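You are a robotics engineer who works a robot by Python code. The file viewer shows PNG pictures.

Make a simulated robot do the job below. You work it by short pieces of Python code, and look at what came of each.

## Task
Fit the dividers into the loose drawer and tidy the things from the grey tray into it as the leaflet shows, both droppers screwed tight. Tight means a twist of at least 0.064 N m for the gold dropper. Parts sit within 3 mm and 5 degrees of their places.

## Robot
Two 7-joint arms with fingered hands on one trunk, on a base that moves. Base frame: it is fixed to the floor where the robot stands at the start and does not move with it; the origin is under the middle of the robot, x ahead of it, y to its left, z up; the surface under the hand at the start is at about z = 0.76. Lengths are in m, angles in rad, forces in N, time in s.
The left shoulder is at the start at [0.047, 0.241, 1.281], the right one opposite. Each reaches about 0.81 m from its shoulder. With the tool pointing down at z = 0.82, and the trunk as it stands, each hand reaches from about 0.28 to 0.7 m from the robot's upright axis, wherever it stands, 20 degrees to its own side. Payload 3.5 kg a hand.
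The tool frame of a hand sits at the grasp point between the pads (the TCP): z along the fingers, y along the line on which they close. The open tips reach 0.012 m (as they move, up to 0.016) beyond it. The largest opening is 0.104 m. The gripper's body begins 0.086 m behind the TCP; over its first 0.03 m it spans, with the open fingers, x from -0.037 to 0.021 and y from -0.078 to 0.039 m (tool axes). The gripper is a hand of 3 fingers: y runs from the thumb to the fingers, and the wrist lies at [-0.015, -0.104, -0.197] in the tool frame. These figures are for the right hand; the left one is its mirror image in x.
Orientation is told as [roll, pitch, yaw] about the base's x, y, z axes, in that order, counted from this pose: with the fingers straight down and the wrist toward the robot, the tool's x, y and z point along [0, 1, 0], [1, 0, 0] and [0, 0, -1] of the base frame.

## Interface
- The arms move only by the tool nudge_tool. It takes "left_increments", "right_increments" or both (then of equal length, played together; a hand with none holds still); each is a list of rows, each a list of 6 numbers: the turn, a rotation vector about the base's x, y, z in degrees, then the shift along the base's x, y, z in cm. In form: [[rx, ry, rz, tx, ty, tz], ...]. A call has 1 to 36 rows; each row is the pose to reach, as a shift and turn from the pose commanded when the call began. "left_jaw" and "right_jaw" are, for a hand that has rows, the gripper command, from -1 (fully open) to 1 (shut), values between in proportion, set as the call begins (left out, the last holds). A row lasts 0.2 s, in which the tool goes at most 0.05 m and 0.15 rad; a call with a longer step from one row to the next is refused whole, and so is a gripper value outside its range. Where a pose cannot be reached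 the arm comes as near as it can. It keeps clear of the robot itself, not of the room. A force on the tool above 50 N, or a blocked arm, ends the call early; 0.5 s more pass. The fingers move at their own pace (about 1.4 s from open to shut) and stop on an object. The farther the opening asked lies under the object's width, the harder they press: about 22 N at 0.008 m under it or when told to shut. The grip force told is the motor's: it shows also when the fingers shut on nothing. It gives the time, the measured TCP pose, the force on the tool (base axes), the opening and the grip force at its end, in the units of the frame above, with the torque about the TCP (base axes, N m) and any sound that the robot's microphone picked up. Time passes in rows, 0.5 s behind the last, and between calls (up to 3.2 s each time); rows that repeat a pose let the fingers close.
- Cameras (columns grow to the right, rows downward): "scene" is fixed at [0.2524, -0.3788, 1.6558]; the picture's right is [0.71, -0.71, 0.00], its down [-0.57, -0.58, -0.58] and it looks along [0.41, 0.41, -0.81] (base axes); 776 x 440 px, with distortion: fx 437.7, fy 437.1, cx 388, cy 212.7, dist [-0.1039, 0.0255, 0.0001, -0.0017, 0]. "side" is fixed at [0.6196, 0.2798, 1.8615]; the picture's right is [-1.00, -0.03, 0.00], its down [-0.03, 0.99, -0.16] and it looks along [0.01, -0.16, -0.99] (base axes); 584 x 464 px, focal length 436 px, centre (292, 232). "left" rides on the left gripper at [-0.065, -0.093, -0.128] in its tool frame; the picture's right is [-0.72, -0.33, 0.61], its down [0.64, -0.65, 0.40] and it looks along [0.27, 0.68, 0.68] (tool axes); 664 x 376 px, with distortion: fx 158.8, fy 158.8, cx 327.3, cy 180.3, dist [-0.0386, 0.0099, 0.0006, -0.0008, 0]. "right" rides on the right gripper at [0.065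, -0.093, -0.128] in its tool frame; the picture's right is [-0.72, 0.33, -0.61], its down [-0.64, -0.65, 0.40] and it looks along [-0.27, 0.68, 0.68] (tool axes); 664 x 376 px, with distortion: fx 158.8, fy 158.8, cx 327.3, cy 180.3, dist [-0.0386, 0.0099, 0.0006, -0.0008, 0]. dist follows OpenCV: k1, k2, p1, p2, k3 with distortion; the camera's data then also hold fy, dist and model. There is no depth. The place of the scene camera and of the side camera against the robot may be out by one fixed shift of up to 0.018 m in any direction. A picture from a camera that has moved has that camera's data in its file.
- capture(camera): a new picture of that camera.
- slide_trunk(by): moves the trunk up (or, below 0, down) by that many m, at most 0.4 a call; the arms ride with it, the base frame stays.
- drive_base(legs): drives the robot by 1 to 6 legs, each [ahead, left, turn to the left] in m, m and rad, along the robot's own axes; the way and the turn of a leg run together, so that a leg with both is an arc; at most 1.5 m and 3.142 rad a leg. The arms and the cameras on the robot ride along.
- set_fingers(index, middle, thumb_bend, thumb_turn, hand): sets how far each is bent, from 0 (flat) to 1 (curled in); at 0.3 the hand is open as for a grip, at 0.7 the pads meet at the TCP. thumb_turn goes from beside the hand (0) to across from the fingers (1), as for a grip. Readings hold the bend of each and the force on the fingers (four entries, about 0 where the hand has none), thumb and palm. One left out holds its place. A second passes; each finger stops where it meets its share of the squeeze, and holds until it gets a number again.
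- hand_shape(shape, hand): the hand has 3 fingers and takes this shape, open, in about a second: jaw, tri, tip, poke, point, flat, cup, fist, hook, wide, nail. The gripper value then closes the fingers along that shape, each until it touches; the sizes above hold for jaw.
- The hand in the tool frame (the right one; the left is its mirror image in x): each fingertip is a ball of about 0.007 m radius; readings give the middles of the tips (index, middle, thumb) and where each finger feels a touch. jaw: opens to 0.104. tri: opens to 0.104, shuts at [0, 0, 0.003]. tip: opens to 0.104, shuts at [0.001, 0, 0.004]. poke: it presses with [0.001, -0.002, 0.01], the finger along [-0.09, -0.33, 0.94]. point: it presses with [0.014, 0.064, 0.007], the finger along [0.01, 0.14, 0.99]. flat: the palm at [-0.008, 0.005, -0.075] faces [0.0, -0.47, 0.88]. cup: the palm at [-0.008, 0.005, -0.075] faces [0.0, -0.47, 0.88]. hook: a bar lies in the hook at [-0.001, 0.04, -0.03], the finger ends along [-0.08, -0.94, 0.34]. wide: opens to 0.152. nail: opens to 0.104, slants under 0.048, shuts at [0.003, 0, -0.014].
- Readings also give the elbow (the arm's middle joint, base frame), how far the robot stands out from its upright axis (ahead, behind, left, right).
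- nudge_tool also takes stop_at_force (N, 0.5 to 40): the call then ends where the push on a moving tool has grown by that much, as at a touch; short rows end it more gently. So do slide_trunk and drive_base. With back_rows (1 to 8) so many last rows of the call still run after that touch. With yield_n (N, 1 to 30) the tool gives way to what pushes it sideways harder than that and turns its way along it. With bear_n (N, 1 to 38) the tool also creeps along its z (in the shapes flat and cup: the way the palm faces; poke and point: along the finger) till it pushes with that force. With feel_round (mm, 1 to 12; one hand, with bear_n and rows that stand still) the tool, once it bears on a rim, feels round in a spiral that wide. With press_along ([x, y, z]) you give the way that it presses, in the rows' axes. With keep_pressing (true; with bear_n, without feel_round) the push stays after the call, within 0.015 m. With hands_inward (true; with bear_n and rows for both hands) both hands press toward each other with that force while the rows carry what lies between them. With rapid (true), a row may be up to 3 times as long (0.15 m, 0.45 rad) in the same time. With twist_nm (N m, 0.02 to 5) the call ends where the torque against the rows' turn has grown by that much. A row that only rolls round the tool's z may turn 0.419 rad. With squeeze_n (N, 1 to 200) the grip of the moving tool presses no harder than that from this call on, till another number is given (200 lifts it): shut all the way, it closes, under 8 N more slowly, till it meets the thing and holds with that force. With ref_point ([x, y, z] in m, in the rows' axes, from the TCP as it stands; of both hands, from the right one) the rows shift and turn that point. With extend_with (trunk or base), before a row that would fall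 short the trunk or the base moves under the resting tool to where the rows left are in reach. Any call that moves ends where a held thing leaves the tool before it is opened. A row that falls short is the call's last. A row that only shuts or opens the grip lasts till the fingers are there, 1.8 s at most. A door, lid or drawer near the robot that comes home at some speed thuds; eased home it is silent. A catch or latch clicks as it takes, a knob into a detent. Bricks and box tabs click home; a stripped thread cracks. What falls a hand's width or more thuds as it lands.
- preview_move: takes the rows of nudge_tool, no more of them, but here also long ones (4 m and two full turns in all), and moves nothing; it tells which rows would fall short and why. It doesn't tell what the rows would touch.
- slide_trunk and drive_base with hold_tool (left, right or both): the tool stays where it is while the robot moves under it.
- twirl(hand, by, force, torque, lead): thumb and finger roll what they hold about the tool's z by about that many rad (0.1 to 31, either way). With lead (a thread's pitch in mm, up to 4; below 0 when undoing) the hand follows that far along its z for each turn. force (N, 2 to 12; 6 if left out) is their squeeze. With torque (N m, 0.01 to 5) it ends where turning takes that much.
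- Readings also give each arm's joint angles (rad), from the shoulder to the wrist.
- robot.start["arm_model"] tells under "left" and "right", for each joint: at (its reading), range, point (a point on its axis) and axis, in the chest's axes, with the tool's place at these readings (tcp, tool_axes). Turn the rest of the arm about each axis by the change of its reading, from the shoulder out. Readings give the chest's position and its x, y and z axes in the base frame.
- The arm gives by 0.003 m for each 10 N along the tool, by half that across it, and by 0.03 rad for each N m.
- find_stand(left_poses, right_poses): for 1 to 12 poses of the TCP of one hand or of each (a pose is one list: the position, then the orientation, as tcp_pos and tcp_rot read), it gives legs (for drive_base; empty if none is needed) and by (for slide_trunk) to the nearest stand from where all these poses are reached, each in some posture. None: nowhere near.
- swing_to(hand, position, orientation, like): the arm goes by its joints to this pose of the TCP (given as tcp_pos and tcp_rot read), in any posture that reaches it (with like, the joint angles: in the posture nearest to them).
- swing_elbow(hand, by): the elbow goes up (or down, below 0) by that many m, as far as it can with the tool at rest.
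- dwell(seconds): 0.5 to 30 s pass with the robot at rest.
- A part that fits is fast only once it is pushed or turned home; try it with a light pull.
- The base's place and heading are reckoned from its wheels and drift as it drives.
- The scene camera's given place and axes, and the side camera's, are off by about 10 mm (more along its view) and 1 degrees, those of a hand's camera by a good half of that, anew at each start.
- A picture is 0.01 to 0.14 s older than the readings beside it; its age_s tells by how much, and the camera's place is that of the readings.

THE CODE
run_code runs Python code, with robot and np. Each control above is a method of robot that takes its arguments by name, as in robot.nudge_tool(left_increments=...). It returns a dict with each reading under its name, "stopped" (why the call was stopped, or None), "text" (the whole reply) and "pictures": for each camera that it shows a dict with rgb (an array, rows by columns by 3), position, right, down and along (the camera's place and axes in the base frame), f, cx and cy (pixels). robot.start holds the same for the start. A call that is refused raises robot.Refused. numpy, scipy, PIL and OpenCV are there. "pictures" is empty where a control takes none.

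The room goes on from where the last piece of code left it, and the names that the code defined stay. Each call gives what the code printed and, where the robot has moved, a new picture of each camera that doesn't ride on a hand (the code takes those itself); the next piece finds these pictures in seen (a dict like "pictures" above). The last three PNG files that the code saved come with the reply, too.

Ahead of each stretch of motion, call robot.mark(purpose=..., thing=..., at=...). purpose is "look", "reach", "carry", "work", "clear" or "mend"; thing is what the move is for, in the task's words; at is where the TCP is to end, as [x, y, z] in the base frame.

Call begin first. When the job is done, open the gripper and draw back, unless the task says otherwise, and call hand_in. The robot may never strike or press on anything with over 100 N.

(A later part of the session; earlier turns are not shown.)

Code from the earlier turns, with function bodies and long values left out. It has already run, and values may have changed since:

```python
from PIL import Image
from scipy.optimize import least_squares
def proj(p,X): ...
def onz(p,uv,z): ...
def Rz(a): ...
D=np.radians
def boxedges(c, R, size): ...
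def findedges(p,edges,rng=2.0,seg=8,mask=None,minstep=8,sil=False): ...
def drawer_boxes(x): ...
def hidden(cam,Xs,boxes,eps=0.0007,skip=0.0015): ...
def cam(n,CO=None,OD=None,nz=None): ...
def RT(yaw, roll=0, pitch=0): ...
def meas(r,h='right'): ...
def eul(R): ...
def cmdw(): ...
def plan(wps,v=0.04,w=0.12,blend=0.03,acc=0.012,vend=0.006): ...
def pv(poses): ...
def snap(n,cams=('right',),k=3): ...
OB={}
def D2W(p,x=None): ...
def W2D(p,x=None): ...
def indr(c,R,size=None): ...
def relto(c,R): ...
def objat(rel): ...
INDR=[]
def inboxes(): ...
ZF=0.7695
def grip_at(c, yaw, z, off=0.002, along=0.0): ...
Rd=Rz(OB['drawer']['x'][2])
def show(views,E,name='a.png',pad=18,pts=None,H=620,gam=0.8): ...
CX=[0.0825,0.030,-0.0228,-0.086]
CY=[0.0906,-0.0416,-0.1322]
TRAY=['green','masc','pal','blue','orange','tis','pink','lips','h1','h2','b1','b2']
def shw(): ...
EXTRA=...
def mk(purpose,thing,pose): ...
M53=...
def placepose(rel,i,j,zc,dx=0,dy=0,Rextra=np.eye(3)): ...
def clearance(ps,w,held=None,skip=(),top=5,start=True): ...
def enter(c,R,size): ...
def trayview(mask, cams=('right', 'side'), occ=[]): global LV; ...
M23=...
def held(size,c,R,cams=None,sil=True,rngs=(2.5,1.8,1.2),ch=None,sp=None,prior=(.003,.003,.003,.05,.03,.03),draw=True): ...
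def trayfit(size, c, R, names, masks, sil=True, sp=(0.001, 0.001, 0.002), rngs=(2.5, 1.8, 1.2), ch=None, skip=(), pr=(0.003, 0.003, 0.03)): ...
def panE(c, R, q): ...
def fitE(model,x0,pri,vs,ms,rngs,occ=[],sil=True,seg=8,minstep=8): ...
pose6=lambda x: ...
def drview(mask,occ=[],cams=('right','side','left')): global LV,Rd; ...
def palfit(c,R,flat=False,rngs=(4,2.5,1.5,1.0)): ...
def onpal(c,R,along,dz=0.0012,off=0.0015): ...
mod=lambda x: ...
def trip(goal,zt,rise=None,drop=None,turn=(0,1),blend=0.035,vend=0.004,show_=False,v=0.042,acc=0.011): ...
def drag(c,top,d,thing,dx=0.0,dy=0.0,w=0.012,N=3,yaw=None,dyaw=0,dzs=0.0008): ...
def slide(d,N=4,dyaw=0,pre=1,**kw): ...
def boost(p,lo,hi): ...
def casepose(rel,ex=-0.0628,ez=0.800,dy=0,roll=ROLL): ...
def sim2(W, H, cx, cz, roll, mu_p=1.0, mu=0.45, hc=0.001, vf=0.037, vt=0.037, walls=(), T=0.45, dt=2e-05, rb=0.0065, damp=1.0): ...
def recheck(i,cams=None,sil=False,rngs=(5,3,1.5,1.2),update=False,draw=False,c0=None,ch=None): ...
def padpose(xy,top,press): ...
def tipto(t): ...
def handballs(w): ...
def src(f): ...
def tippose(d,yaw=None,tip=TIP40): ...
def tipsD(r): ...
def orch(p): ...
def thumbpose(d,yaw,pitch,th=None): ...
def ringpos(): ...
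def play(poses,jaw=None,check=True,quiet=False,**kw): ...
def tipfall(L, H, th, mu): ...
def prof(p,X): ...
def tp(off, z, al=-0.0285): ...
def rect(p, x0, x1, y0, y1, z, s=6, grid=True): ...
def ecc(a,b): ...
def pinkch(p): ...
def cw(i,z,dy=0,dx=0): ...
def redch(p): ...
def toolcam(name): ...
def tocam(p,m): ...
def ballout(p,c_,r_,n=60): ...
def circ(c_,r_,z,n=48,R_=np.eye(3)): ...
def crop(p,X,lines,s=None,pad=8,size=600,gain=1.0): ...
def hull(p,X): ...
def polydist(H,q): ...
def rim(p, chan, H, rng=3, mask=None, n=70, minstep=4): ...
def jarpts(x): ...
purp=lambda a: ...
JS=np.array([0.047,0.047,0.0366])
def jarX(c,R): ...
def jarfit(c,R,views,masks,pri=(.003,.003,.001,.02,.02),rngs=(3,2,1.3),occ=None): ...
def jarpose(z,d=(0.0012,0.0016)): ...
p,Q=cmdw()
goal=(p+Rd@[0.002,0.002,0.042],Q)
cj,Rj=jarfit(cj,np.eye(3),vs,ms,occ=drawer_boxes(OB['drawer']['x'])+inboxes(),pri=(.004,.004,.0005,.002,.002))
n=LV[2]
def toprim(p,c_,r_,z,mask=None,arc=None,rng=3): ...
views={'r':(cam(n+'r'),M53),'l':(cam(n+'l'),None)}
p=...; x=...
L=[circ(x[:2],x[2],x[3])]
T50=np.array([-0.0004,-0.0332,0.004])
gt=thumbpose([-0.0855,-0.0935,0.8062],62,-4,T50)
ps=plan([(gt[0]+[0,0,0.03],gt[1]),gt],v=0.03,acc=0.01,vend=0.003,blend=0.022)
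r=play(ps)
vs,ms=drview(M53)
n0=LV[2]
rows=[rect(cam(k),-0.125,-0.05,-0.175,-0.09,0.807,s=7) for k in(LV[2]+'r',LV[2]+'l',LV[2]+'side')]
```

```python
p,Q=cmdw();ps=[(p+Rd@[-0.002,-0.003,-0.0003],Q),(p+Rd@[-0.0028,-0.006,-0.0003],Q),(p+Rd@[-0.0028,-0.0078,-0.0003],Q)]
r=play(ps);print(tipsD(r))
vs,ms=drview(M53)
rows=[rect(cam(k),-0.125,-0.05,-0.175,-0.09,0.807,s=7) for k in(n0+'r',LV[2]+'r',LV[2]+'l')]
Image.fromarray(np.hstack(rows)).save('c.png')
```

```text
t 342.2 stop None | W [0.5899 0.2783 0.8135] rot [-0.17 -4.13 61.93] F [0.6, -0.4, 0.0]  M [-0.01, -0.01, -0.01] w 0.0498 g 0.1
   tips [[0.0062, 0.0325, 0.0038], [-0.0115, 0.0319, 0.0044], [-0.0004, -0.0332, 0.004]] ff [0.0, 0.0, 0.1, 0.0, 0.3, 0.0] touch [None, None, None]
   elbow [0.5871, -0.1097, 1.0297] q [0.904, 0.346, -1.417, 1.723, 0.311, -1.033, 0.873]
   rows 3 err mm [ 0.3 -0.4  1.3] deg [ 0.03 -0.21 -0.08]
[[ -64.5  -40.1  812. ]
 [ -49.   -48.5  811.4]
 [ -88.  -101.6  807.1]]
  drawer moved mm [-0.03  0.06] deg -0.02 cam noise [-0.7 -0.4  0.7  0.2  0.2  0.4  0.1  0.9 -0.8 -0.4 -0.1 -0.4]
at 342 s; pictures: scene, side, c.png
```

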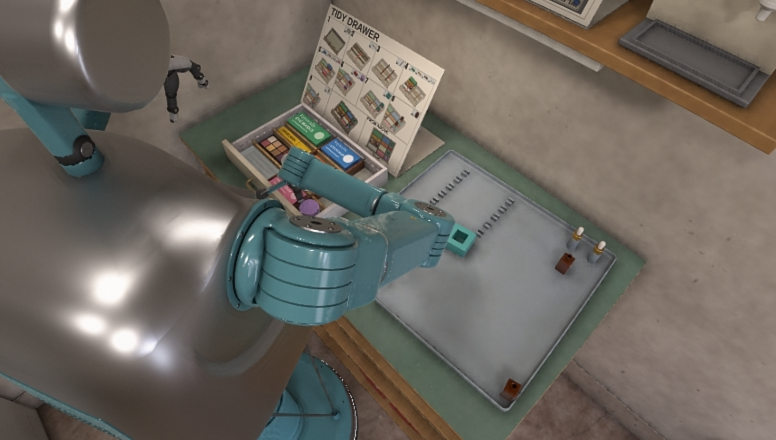

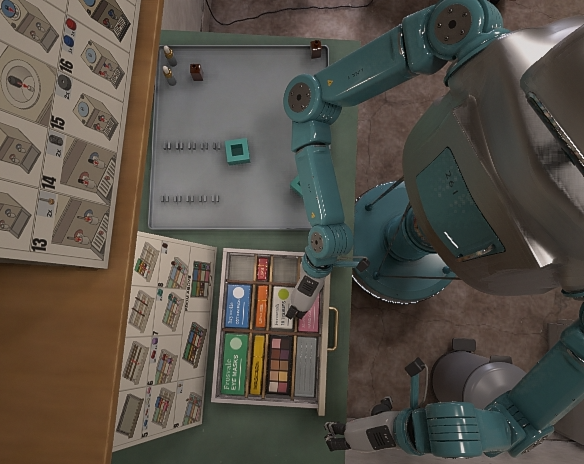

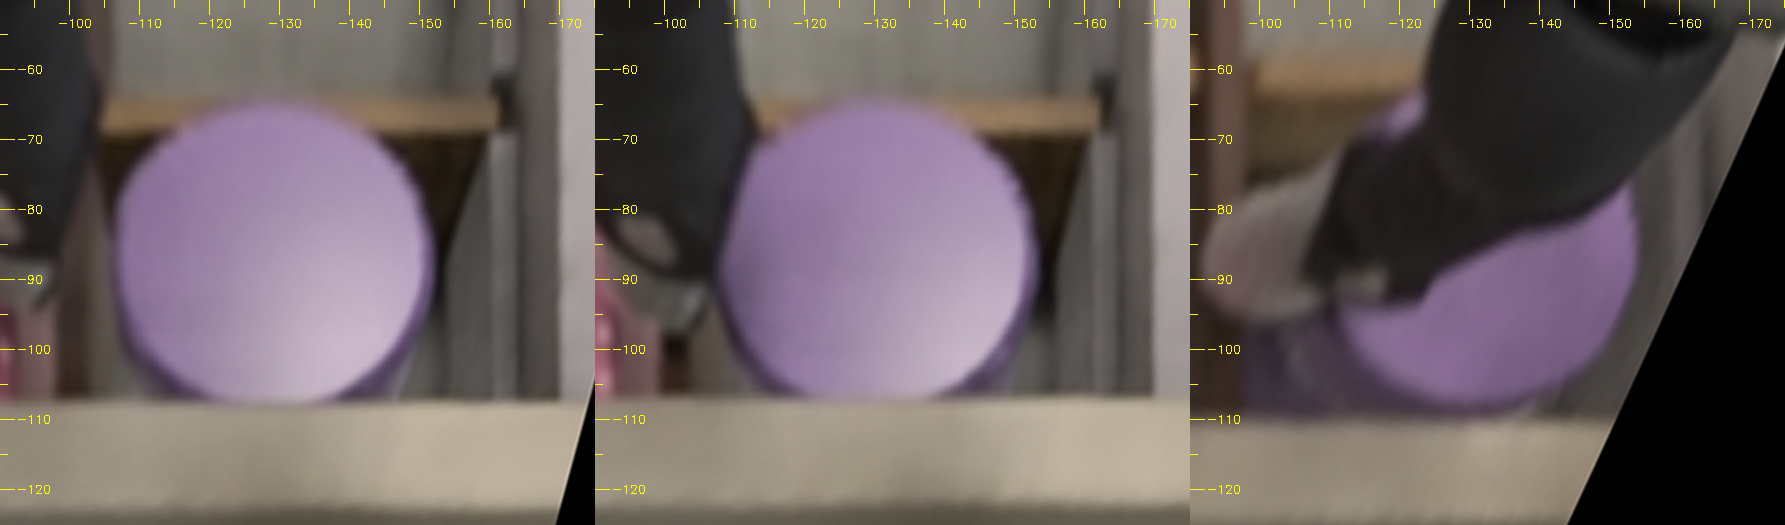

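```python
p,Q=cmdw();a=p+Rd@[0.0005,-0.0017,0]
ps=[(a,Q),(a,Q),(a+Rd@[0.001,0.002,0.006],Q),(a+Rd@[0.003,0.0,0.02],Q),(a+Rd@[0.005,-0.004,0.032],Q)]
r=play(ps);print(tipsD(r))
vs,ms=drview(M53)
rows=[rect(cam(k),-0.125,-0.05,-0.175,-0.09,0.807,s=7) for k in(n0+'r',LV[2]+'r',LV[2]+'l')]
Image.fromarray(np.hstack(rows)).save('c.png');print(W2D(vs['right']['position']))
del EXTRA['jar']
enter(D2W(np.array([-0.0862,-0.132,ZF+0.019])),Rd,np.array([0.046,0.040,0.038]))
print(OB['h2']['x'],OB['h1']['x'],OB['h2']['b'](OB['h2']['x']))
```

```text
t 343.6 stop None | W [0.5964 0.2741 0.845 ] rot [ 0.   -4.13 62.1 ] F [0.0, 0.3, -1.2]  M [-0.01, -0.02, -0.02] w 0.0498 g 0.0
   tips [[0.0062, 0.0325, 0.0038], [-0.0115, 0.0319, 0.0044], [-0.0004, -0.0332, 0.004]] ff [0.0, 0.0, 0.0, 0.0, 0.0, 0.1] touch [None, None, None]
   elbow [0.6018, -0.1136, 1.0448] q [0.958, 0.384, -1.401, 1.808, 0.375, -1.094, 0.869]
   rows 5 err mm [1.5 1.3 0.8] deg [ 0.11 -0.06  0.1 ]
[[ -58.   -44.2  843.5]
 [ -42.4  -52.5  842.9]
 [ -81.3 -105.8  838.6]]
  drawer moved mm [-0.06  0.01] deg -0.0 cam noise [-0.9  0.   0.2  1.1 -0.3 -0.7  0.2  0.9 -0.9 -0.6 -0.1 -0.4]
[-0.1762 -0.1397  0.9676]
[ 0.5946 -0.0014  0.8596  0.056   0.0559  0.7669  0.7976] [ 0.7695 -0.0827  0.1728  0.0561  0.0562  0.7671  0.7974] [(array([ 0.5946, -0.0014,  0.7823]), array([[ 0.6527, -0.7576,  0.    ],
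       [ 0.7576,  0.6527,  0.    ],
       [ 0.    ,  0.    ,  1.    ]]), array([0.056 , 0.0559, 0.0307]))]
at 344 s; pictures: scene, side, c.png
```

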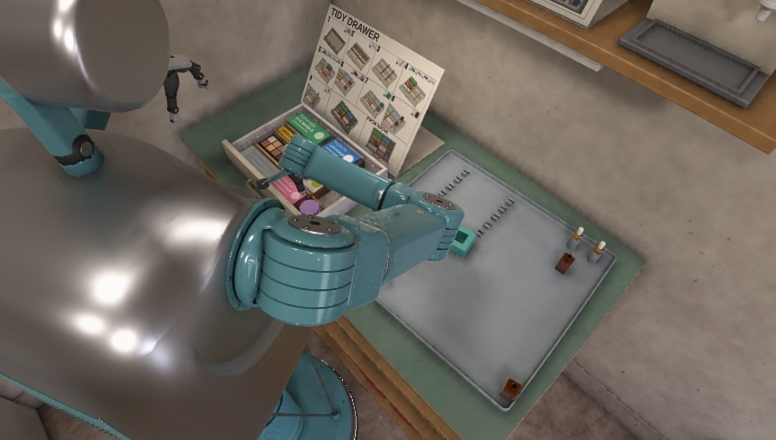

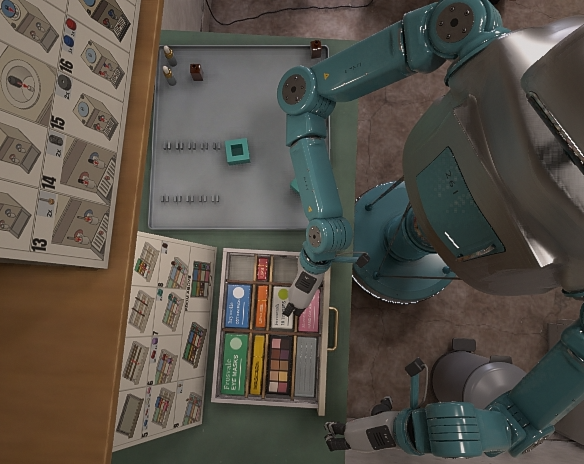

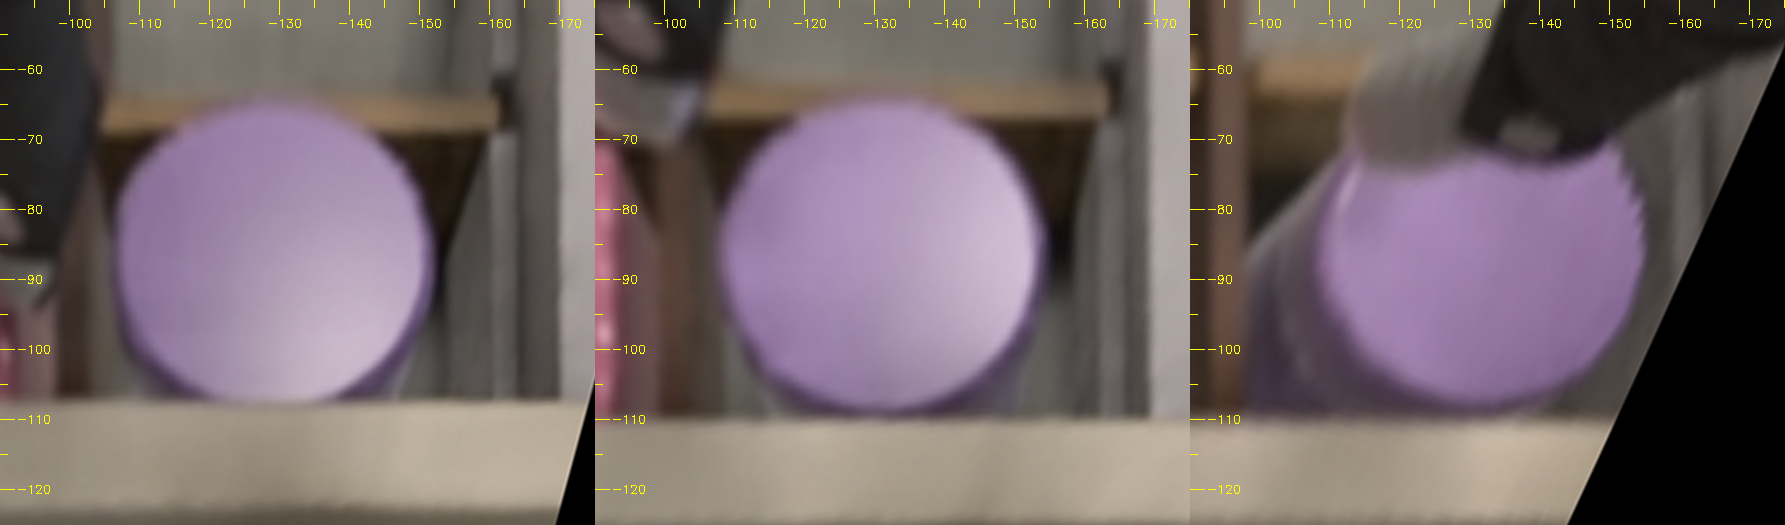

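```python
INDR[-1]=(np.array([-0.0862,-0.1312,ZF+0.019]),np.eye(3),np.array([0.046,0.040,0.038]))
HS=np.array([0.056,0.056,0.0305])
g=grip_at((0.5946,-0.0014),49.25,0.824,off=0.021+0.001)
ps=trip(g,0.856,rise=0.8442,drop=0.846,show_=True)
clearance(ps,0.04,top=4)
print(pv(ps+[(g[0]-[0,0,0.03],g[1])]))
```

```text
dmin 0.262 rows 11 xmax 0.609 every row is in reach
[[595. 263. 846.  62.]
 [596. 245. 850.  61.]
 [598. 216. 855.  59.]
 [600. 180. 856.  57.]
 [602. 143. 856.  56.]
 [604. 107. 856.  54.]
 [606.  70. 855.  52.]
 [608.  38. 851.  50.]
 [609.  19. 840.  49.]
 [609.  16. 827.  49.]
 [609.  15. 824.  49.]]
  clearance [('hand/h2', 13.4, 11), ('hand/in14', 22.2, 1), ('hand/wall3', 24.6, 4), ('hand/wall0', 31.1, 1), ('hand/leaflet', 192.4, 6)]
every row is in reach
at 344 s; pictures: scene, side
```

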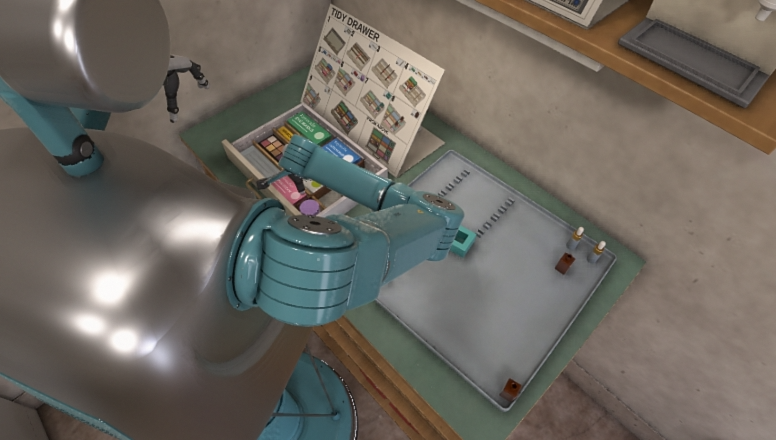

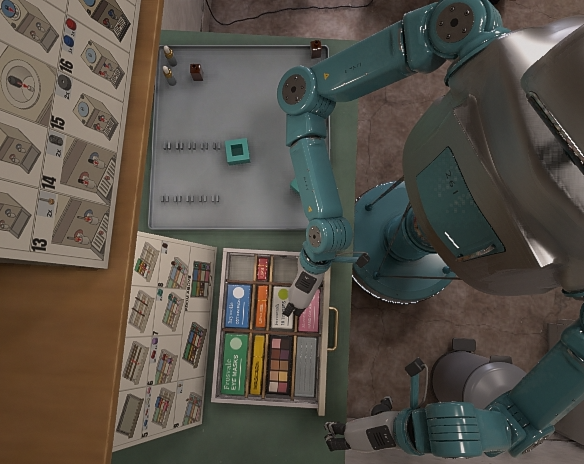

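```python
mk('reach','teal holder',(g[0]-[0,0,0.03],g[1]))
r=play(ps,jaw=0.027)
vs,ms=trayview(M23,cams=('right','side'));n=LV[2]
c,R,HS_=trayfit(HS,(0.5946,-0.0014),Rz(0.8596),[n+'r'],{n+'r':M23},skip=('h2',),sil=False)
def sq(c_,R_,a,z): return np.array([c_+R_@[sx*a/2,sy*a/2,z] for sx,sy in[(-1,-1),(1,-1),(1,1),(-1,1),(-1,-1)]])
def dense(L,n=12): return np.vstack([a+np.linspace(0,1,n)[:,None]*(b-a) for a,b in zip(L[:-1],L[1:])])
L=[dense(sq(c,R,0.056,HS[2]/2)),dense(sq(c,R,0.028,HS[2]/2))]
c2=np.array([0.5946,-0.0014,0.7823]);L2=[dense(sq(c2,R,0.056,HS[2]/2)),dense(sq(c2,R,0.028,HS[2]/2)),dense(sq(c2,R,0.028,-HS[2]/2+0.004))]
Image.fromarray(np.hstack([crop(vs['right'],np.vstack(L),L,size=800,pad=12,gain=1.3),crop(cam('v91_r'),np.vstack(L2),L2,size=800,pad=8,gain=1.5)])).save('a.png')
```

```text
t 346.2 stop None | W [0.6084 0.016  0.825 ] rot [-0.11 -0.11 49.15] F [0.4, -0.7, -0.1]  M [0.02, 0.01, 0.02] w 0.0281 g 0.1
   tips [[0.0066, 0.0213, 0.0044], [-0.0108, 0.0213, 0.0026], [0.0006, -0.0216, 0.0032]] ff [0.1, 0.0, 0.1, 0.1, 0.0, 0.0] touch [None, None, None]
   elbow [0.557, -0.337, 1.1106] q [0.674, 1.173, -1.361, 2.32, 0.202, -0.932, 1.087]
   rows 11 err mm [-0.5  0.7  1. ] deg [ 0.01 -0.16 -0.1 ]
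odo [-0.04  0.93  2.44] sd [0.53 0.54 0.84] nz [-3.8  1.2 -0.7 -0.3  0.3  0.2] [(287, 0.24)]
  c [595.   -1.2 782.1] yaw 49.38 size [55.9 55.8 30.2] sd [0.6 0.3 7.5 0.6 0.6 0.9] {'v123_r': (29, 0.14)}
at 346 s; pictures: scene, side, a.png
```

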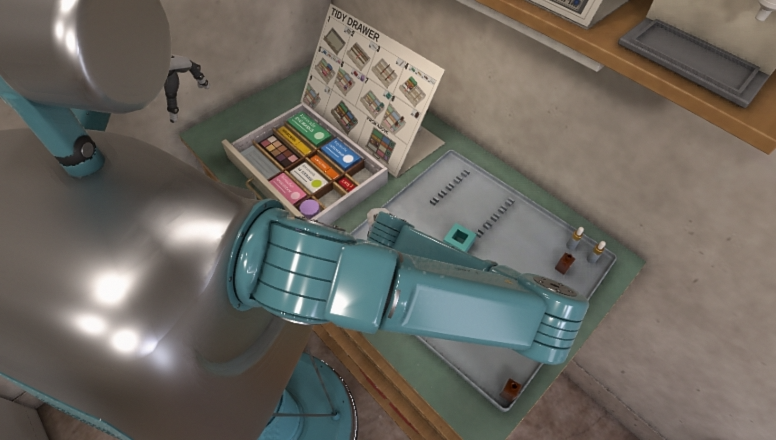

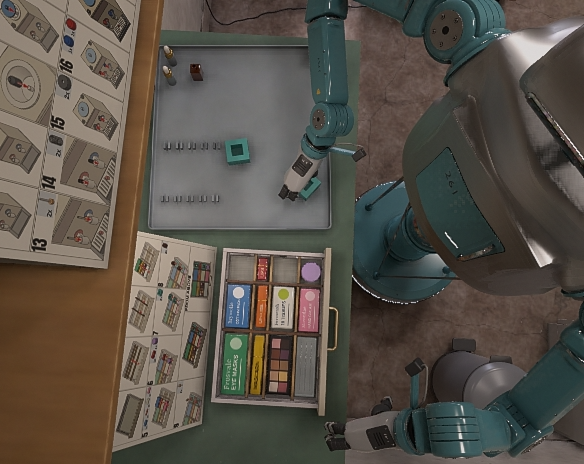

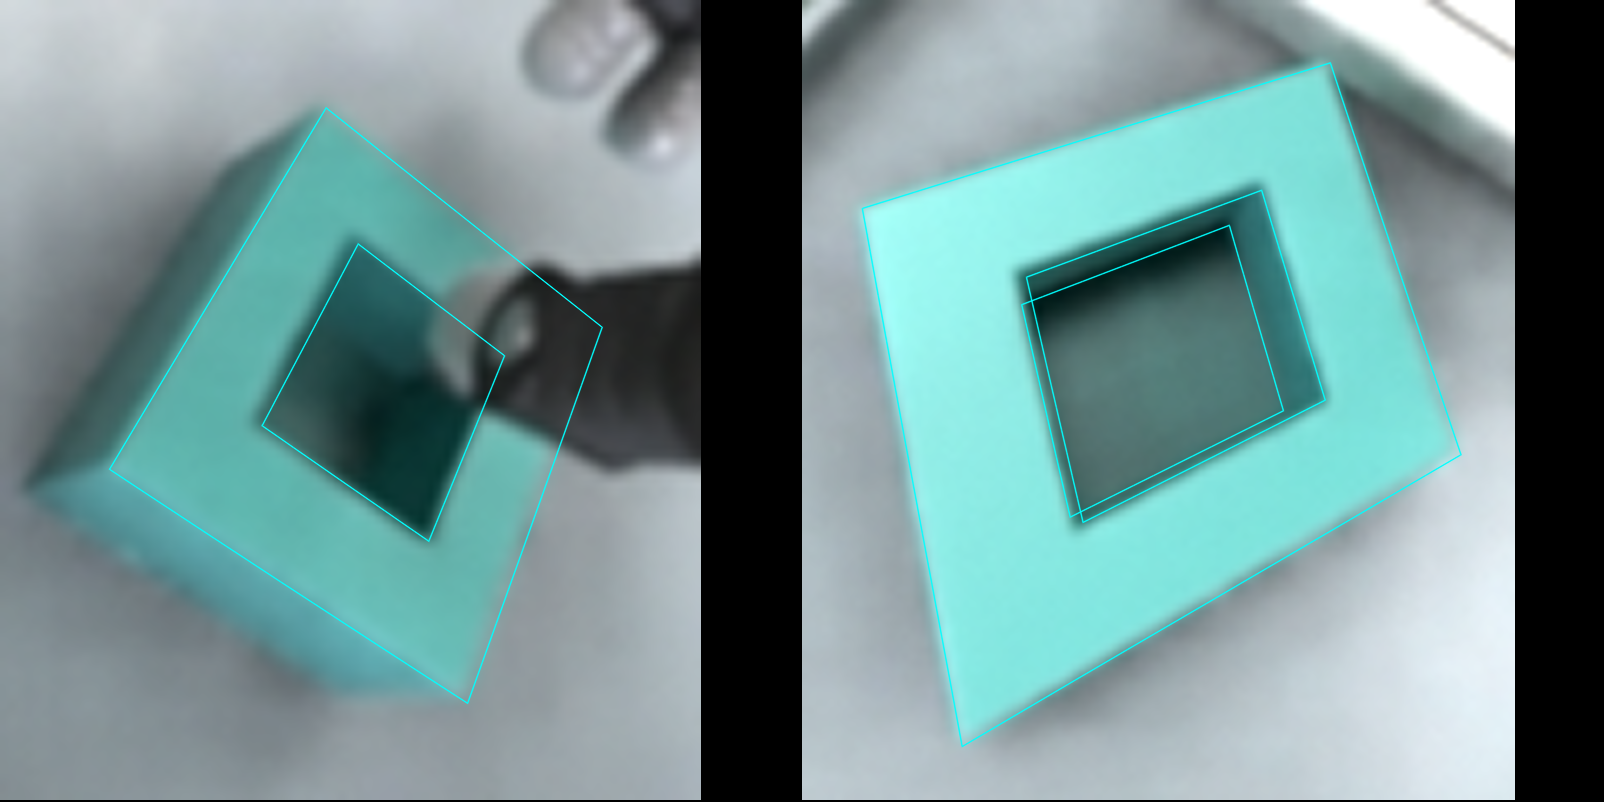

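```python
c=np.array([0.5948,-0.0013,0.7822]);R=Rz(D(49.35));HS=np.array([0.056,0.056,0.0303])
g2=grip_at(c,49.35,0.7938,off=0.0212+0.0005,along=0.0)
r=play(plan([g2],v=0.016,acc=0.007,vend=0.003))
r=play([g2]*3,jaw=0.0,squeeze_n=10)
vs,ms=trayview(M23,cams=('right','side'));n=LV[2]
c,R,_=trayfit(HS,c,R,[n+'r'],{n+'r':M23},skip=('h2',),sil=False,sp=(.0002,.0002,.0002))
show({'right':vs['right']},boxedges(c,R,HS))
pm,Qm=meas(r);rel=(Qm.T@(c-pm),Qm.T@R);print(rel[0])
```

```text
t 347.3 stop None | W [0.6086 0.0147 0.7951] rot [-0.11 -0.11 49.15] F [-0.4, 0.9, -0.2]  M [-0.01, 0.02, -0.03] w 0.0281 g 0.0
   tips [[0.0066, 0.0213, 0.0044], [-0.0108, 0.0213, 0.0026], [0.0006, -0.0216, 0.0032]] ff [0.0, 0.0, 0.0, 0.1, 0.0, 0.1] touch [None, None, None]
   elbow [0.5534, -0.3317, 1.098] q [0.62, 1.129, -1.37, 2.227, 0.129, -0.874, 1.108]
   rows 4 err mm [-0.3 -0.5  1.3] deg [ 0.01 -0.16 -0.2 ]
t 349.0 stop None | W [0.6088 0.0147 0.7955] rot [-0.23 -0.06 49.15] F [-0.7, -0.4, 0.4] [-0.07, -0.07, 0.11] M [0.01, 0.01, 0.01] w 0.0087 g 9.8
   tips [[0.0068, 0.009, 0.0046], [-0.0106, 0.0116, 0.0024], [0.0002, -0.0142, 0.0027]] ff [7.4, 2.4, 0.0, 0.1, 9.6, 0.0] touch [[0.0057, 0.005, 0.0038], [-0.0118, 0.0055, 0.0027], [-0.0001, -0.0082, 0.0024]]
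   elbow [0.5534, -0.3317, 1.098] q [0.62, 1.129, -1.37, 2.227, 0.129, -0.874, 1.108]
   rows 3 err mm [-0.1 -0.5  1.7] deg [-0.11 -0.21 -0.2 ]
odo [0.4  1.47 2.12] sd [0.54 0.55 0.86] nz [-2.7  1.1 -1.1  0.3  1.  -0.2] [(255, 0.25)]
  c [596.9  -1.8 782.2] yaw 52.91 size [56.  56.  30.3] sd [0.2 0.2 6.2 0.2 0.2 0.2] {'v124_r': (26, 0.94)}
[-0.0017 -0.0203  0.0133]
at 349 s; pictures: scene, side, a.png
```

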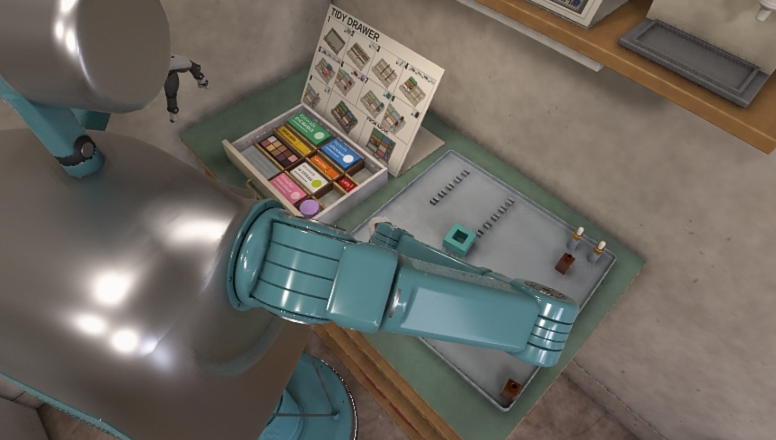

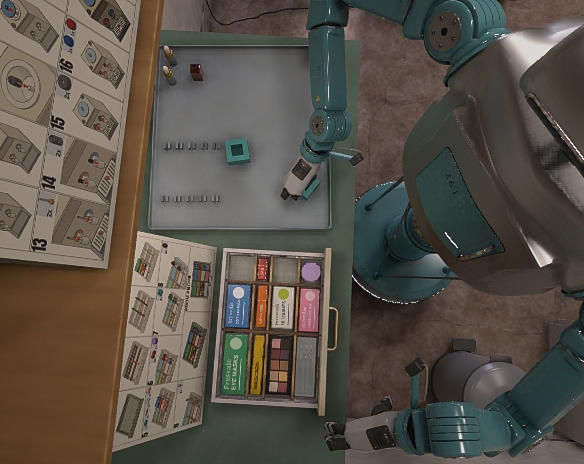

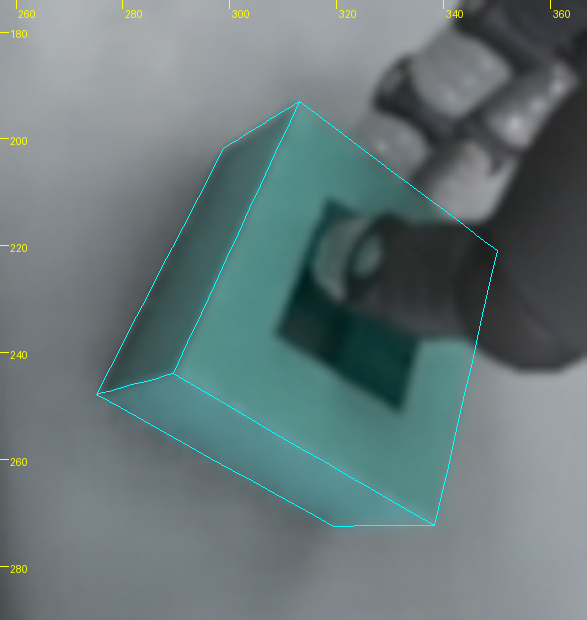

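```python
TRAY.remove('h2')
goal=placepose(rel,2,2,0.8215,Rextra=Rz(np.pi/2));goal=(goal[0],RT(eul(goal[1])[2]));print(goal[0],eul(goal[1]))
ps=trip(goal,0.868,rise=0.855,drop=0.870,show_=True,v=0.036,acc=0.009)
clearance(ps,0.012,held=(rel,HS),top=5)
mk('carry','teal holder',placepose(rel,2,2,0.797,Rextra=Rz(np.pi/2)))
r=play(ps)
pm,Qm=meas(r);c,R=pm+Qm@rel[0],Qm@rel[1]@Rz(-np.pi/2);indr(c,R)
vs,ms=drview(M23,occ=[(c,R,HS)])
c,R=held(HS,c,R,sil=False,rngs=(4,2.5,1.8,1.2),prior=(.003,.003,.003,.06,.04,.04))
```

```text
[0.6392 0.2374 0.8348] [ 0.     0.    84.792]
  dmin 0.262 rows 13 xmax 0.639 every row is in reach
[[609.  15. 802.  49.]
 [609.  15. 818.  49.]
 [609.  16. 843.  50.]
 [612.  41. 860.  53.]
 [617.  73. 864.  59.]
 [621. 105. 867.  64.]
 [626. 138. 869.  69.]
 [630. 170. 871.  74.]
 [634. 202. 872.  79.]
 [638. 230. 868.  84.]
 [639. 237. 850.  85.]
 [639. 237. 838.  85.]
 [639. 237. 835.  85.]]
  clearance [('held/tray', 0.2, 1), ('held/wall3', 6.6, 12), ('held/wall7', 7.7, 13), ('held/in4', 10.5, 13), ('held/in1', 10.6, 13), ('held/leaflet', 148.8, 13)]
t 351.9 stop None | W [0.6393 0.239  0.8352] rot [-0.11  0.17 84.62] F [0.1, 0.7, -0.3]  M [-0.01, 0.02, 0.02] w 0.0093 g 10.1
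   tips [[0.0048, 0.0089, 0.0045], [-0.0106, 0.0116, 0.0024], [0.0002, -0.0142, 0.0027]] ff [7.2, 2.1, 0.0, 0.1, 9.4, 0.0] touch [[0.0047, 0.0052, 0.0038], [-0.012, 0.0063, 0.0032], [0.0003, -0.0086, 0.0025]]
   elbow [0.6307, -0.1425, 1.0869] q [1.11, 0.517, -1.468, 1.649, 0.948, -0.796, 0.194]
   rows 13 err mm [0.1 1.5 0.4] deg [-0.18 -0.1  -0.17]
  in drawer: c mm [ -22.8 -130.7  821.9] tilt x,y / yaw [-0.22  0.13 -0.17] 
  drawer moved mm [ 0.09 -0.08] deg 0.06 cam noise [-0.1  0.3 -0.8  0.4  0.8 -0.2 -0.1  0.9 -0.4 -0.5 -0.1 -0.3]
  fit {'right': (27, 0.06), 'left': (37, 0.09)} sd mm [0.2 0.1 0.2] deg [0.4  0.4  0.32]
  in drawer: c mm [ -22.7 -133.5  823.9] tilt x,y / yaw [ 0.05 -0.08 -0.88] [56.  56.  30.3]
at 352 s; pictures: scene, side, a.png
```

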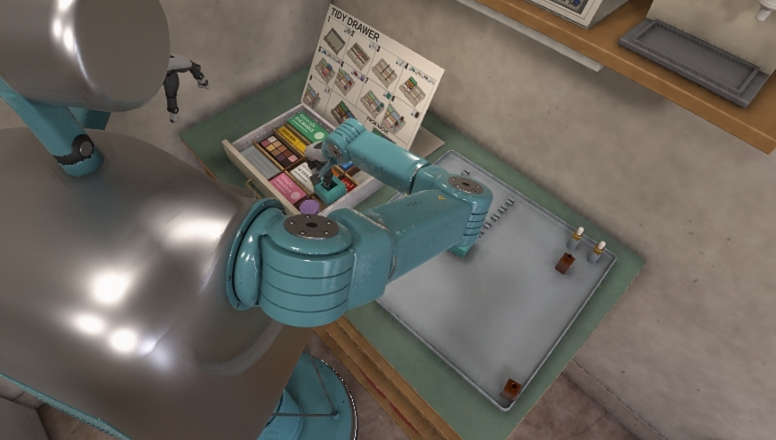

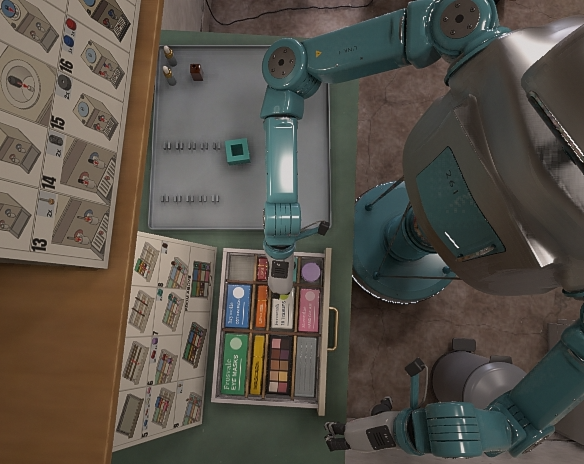

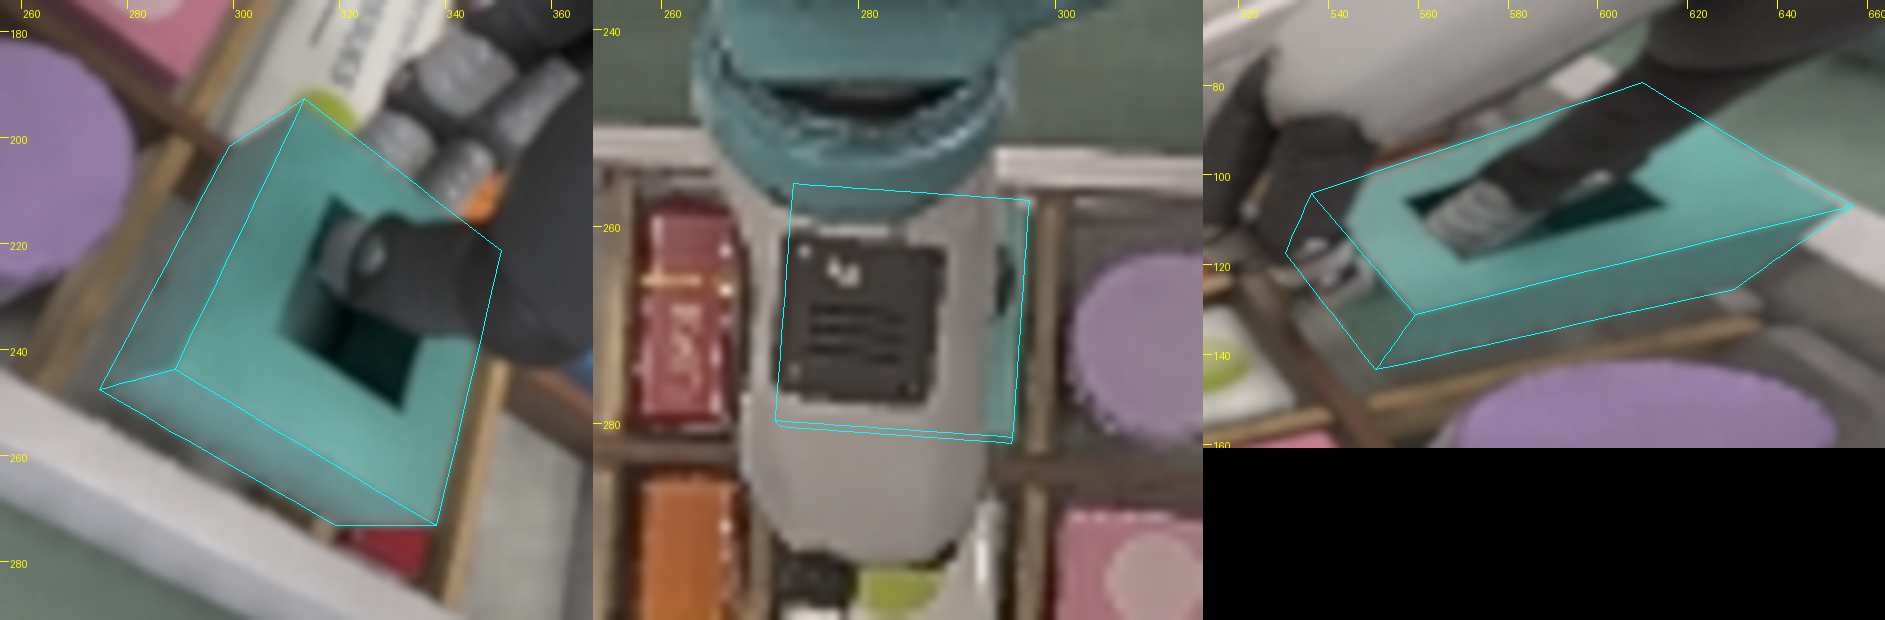

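```python
rel=relto(c,R)
gl=placepose(rel,2,2,0.7978,dy=-0.0003);gl=(gl[0],RT(eul(gl[1])[2]));print(gl[0],eul(gl[1]))
r=play(plan([gl],v=0.009,acc=0.004,vend=0.002),stop_at_force=4);print(tipsD(r))
vs,ms=drview(M23,occ=[objat(rel)+(HS,)])
c,R=held(HS,*objat(rel),sil=False,rngs=(3,1.8,1.2),prior=(.003,.003,.003,.04,.04,.04))
```

```text
[0.6387 0.2384 0.8087] [ 0.      0.     85.6757]
t 353.6 stop None | W [0.6384 0.2392 0.8093] rot [-0.17  0.23 85.53] F [-0.8, -0.1, -1.0]  M [0.04, 0.02, 0.0] w 0.0093 g 9.1
   tips [[0.0048, 0.0089, 0.0045], [-0.0106, 0.0116, 0.0024], [0.0002, -0.0142, 0.0027]] ff [7.3, 2.2, 0.1, 0.0, 9.3, 0.1] touch [[0.0047, 0.0054, 0.0035], [-0.0123, 0.006, 0.0041], [0.0009, -0.0077, 0.0035]]
   elbow [0.6239, -0.1366, 1.0749] q [1.075, 0.492, -1.485, 1.576, 0.951, -0.738, 0.138]
   rows 5 err mm [-0.4  0.8  0.6] deg [-0.24 -0.15 -0.14]
[[ -28.6 -100.8  804.8]
 [ -13.   -98.9  806.9]
 [ -25.2 -124.1  806.7]]
  drawer moved mm [-0.02  0.03] deg -0.05 cam noise [-0.3 -0.1  0.4  0.4 -0.3 -0.   0.   1.  -0.6 -0.4 -0.1 -0.4]
  fit {'right': (19, 0.06), 'left': (19, 0.05)} sd mm [0.2 0.2 0.3] deg [0.62 0.46 0.34]
  in drawer: c mm [ -23.1 -132.2  798.4] tilt x,y / yaw [ 0.25 -0.37 -0.06] [56.  56.  30.3]
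at 354 s; pictures: scene, side, a.png
```

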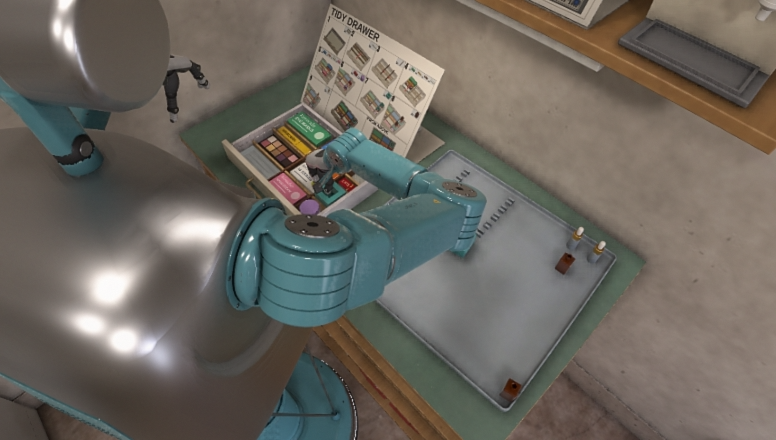

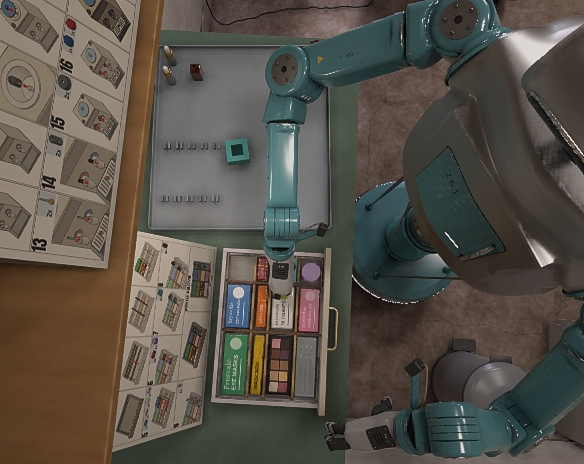

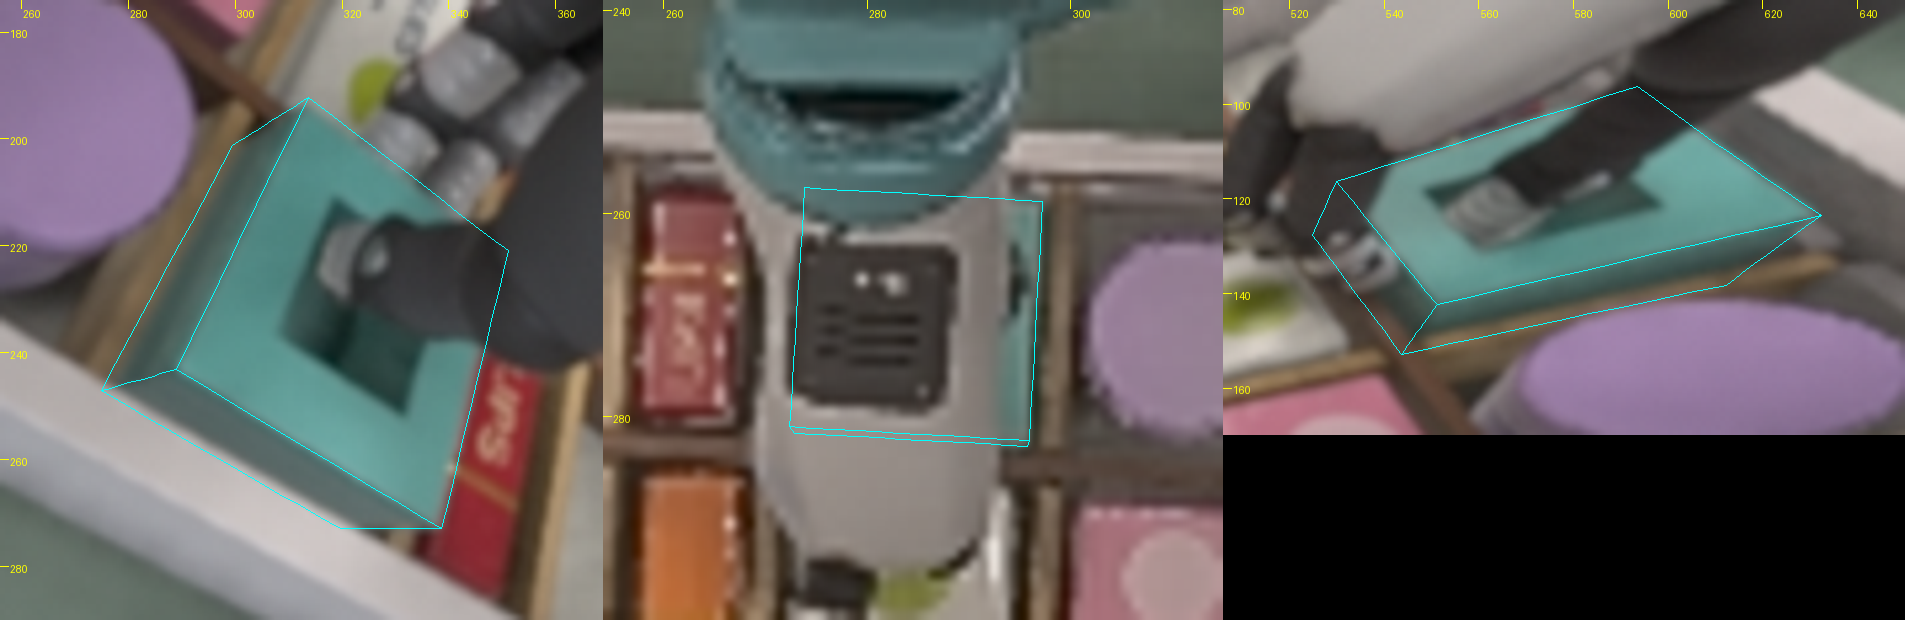

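```python
p,Q=cmdw();mk('clear','teal holder',(p+[0,0,0.03],Q))
r=play([(p,Q)],jaw=0.024)
c=D2W(np.array([CX[2],CY[2],ZF+HS[2]/2]))
vs,ms=drview(M23,occ=[(c,Rd,HS)])
c,R=held(HS,c,Rd,sil=False,rngs=(4,2.5,1.8,1.2),prior=(.003,.003,.002,.04,.04,.04))
```

```text
t 355.0 stop None | W [0.6387 0.2391 0.8098] rot [-0.11  0.23 85.48] F [-0.6, -0.8, 0.5] [0.01, -0.05, -0.01] M [0.01, 0.02, -0.02] w 0.0229 g 0.0
   tips [[0.0065, 0.0186, 0.0043], [-0.0112, 0.0185, 0.0044], [0.0006, -0.0205, 0.0033]] ff [0.0, 0.1, 0.0, 0.1, 0.0, 0.0] touch [None, None, None]
   elbow [0.6239, -0.1366, 1.0749] q [1.075, 0.492, -1.484, 1.578, 0.951, -0.74, 0.138]
   rows 1 err mm [-0.1  0.6  1.1] deg [-0.24 -0.1  -0.2 ]
  drawer moved mm [-0.  0.] deg -0.0 cam noise [-0.1 -0.   0.3  0.4 -0.3 -0.  -0.   0.9 -0.6 -0.3 -0.1 -0.4]
  fit {'right': (10, 0.17), 'left': (19, 0.11)} sd mm [0.4 0.3 0.6] deg [0.67 0.67 0.53]
  in drawer: c mm [ -21.6 -131.7  783. ] tilt x,y / yaw [-0.32 -0.61 -0.44] [56.  56.  30.3]
at 355 s; pictures: scene, side, a.png
```

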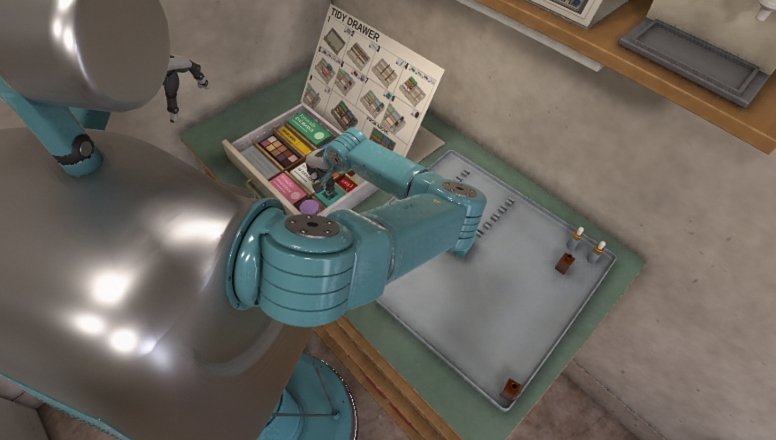

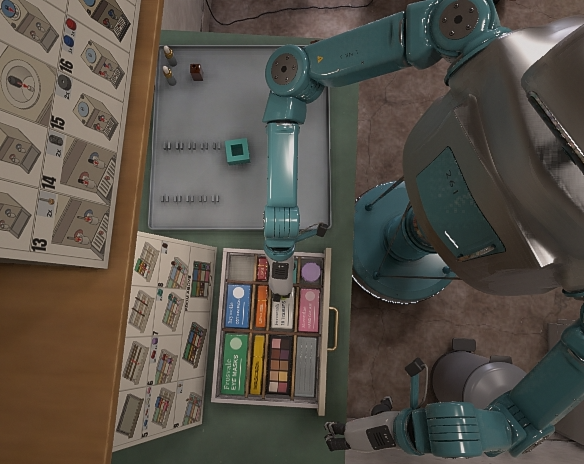

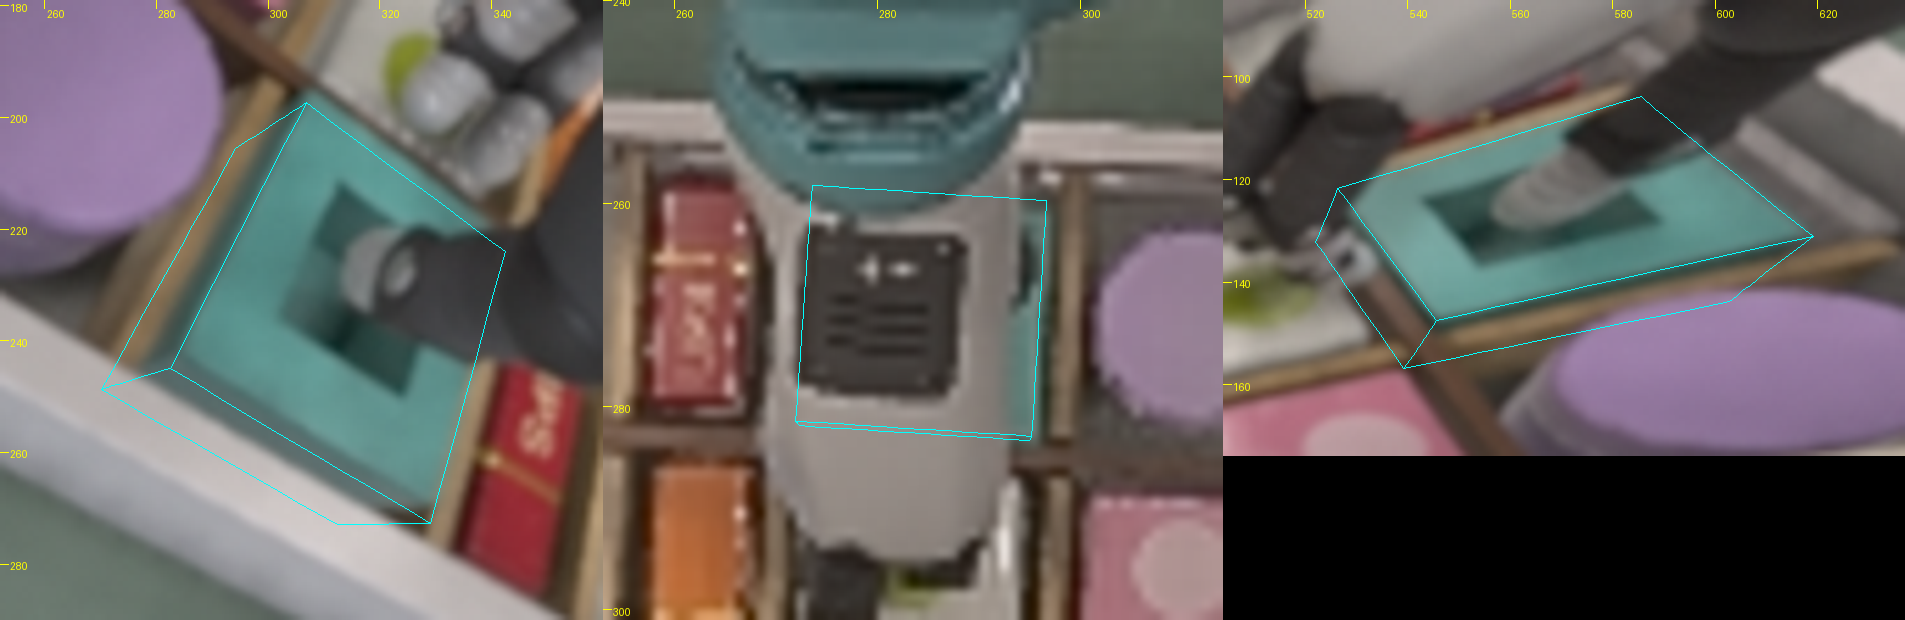

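```python
def holdE(c,R,hole=0.0288):
    E=[]
    for a,sg in((0.056,1),(hole,-1)):
        P_=sq(c,R,a,HS[2]/2)
        for u,v in zip(P_[:-1],P_[1:]): E.append((u,v))
    return E
def tealch(p):
    q=dict(p);a=np.asarray(p['rgb'],float);q['rgb']=np.stack([(a[...,1]-a[...,0])*2,a[...,1],0*a[...,0]],-1);return q
def holdfit(c,R,cams=('right','left','side'),rngs=(3.5,2,1.3),zp=0.0006,extra=[],draw=True):
    vs,ms,n=LV;x=np.zeros(4);occ=drawer_boxes(OB['drawer']['x'])+[b for b in inboxes() if np.linalg.norm(b[0][:2]-c[:2])>0.02]+extra
    po=lambda x:(c+x[:3],Rz(x[3])@R)
    for rng in rngs:
        E=holdE(*po(x));O={}
        for k in cams:
            if k not in vs: continue
            p=tealch(vs[k]);ob=findedges(p,E,rng if p['f']<300 else max(1.2,rng*0.5),6,ms.get(k))
            if ob:
                Xs=np.array([E[o[0]][0]+o[1]*(E[o[0]][1]-E[o[0]][0]) for o in ob]);hd=hidden(p['position'],Xs+[0,0,0.0005],occ);ob=[o for o,g_ in zip(ob,hd) if not g_]
            if ob: O[k]=tuple(np.array([o[j] for o in ob]) for j in range(5))
        def res(x,parts=False):
            E=holdE(*po(x));Aa=np.array([e[0] for e in E]);Bb=np.array([e[1] for e in E])
            r={k:((proj(vs[k],Aa[i]+t[:,None]*(Bb[i]-Aa[i]))-uv)*nr).sum(1)*w/0.4 for k,(i,t,uv,nr,w) in O.items()}
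            if parts: return r
            e=np.concatenate(list(r.values()));return np.r_[np.sign(e)*np.sqrt(np.log1p(e*e)),x/[.004,.004,zp,.06]]
        x=least_squares(res,x,x_scale=0.001).x
    c,R=po(x);print('  holder',{k:(len(v),round(float(np.median(np.abs(v)))*0.4,2)) for k,v in res(x,True).items()},end='');indr(c,R)
    if draw:
        L=[dense(sq(c,R,a,HS[2]/2)) for a in(0.056,0.0288)]
        Image.fromarray(np.hstack([crop(vs[k],np.vstack(L),L,size=600,pad=10,gain=1.25) for k in cams if k in vs])).save('a.png')
    return c,R
c,R=holdfit(D2W(np.array([-0.021,-0.1302,ZF+HS[2]/2])),Rd)
rows=[rect(cam(k),-0.062,0.018,-0.175,-0.09,ZF+HS[2],s=7) for k in(LV[2]+'r',LV[2]+'l',LV[2]+'side')]
Image.fromarray(np.hstack(rows)).save('c.png')
```

```text
holder {'right': (28, 0.8), 'left': (34, 0.85), 'side': (1, 1.05)}  in drawer: c mm [ -23.1 -129.9  785.5] tilt x,y / yaw [0.   0.   0.15]
at 355 s; pictures: a.png, c.png
```

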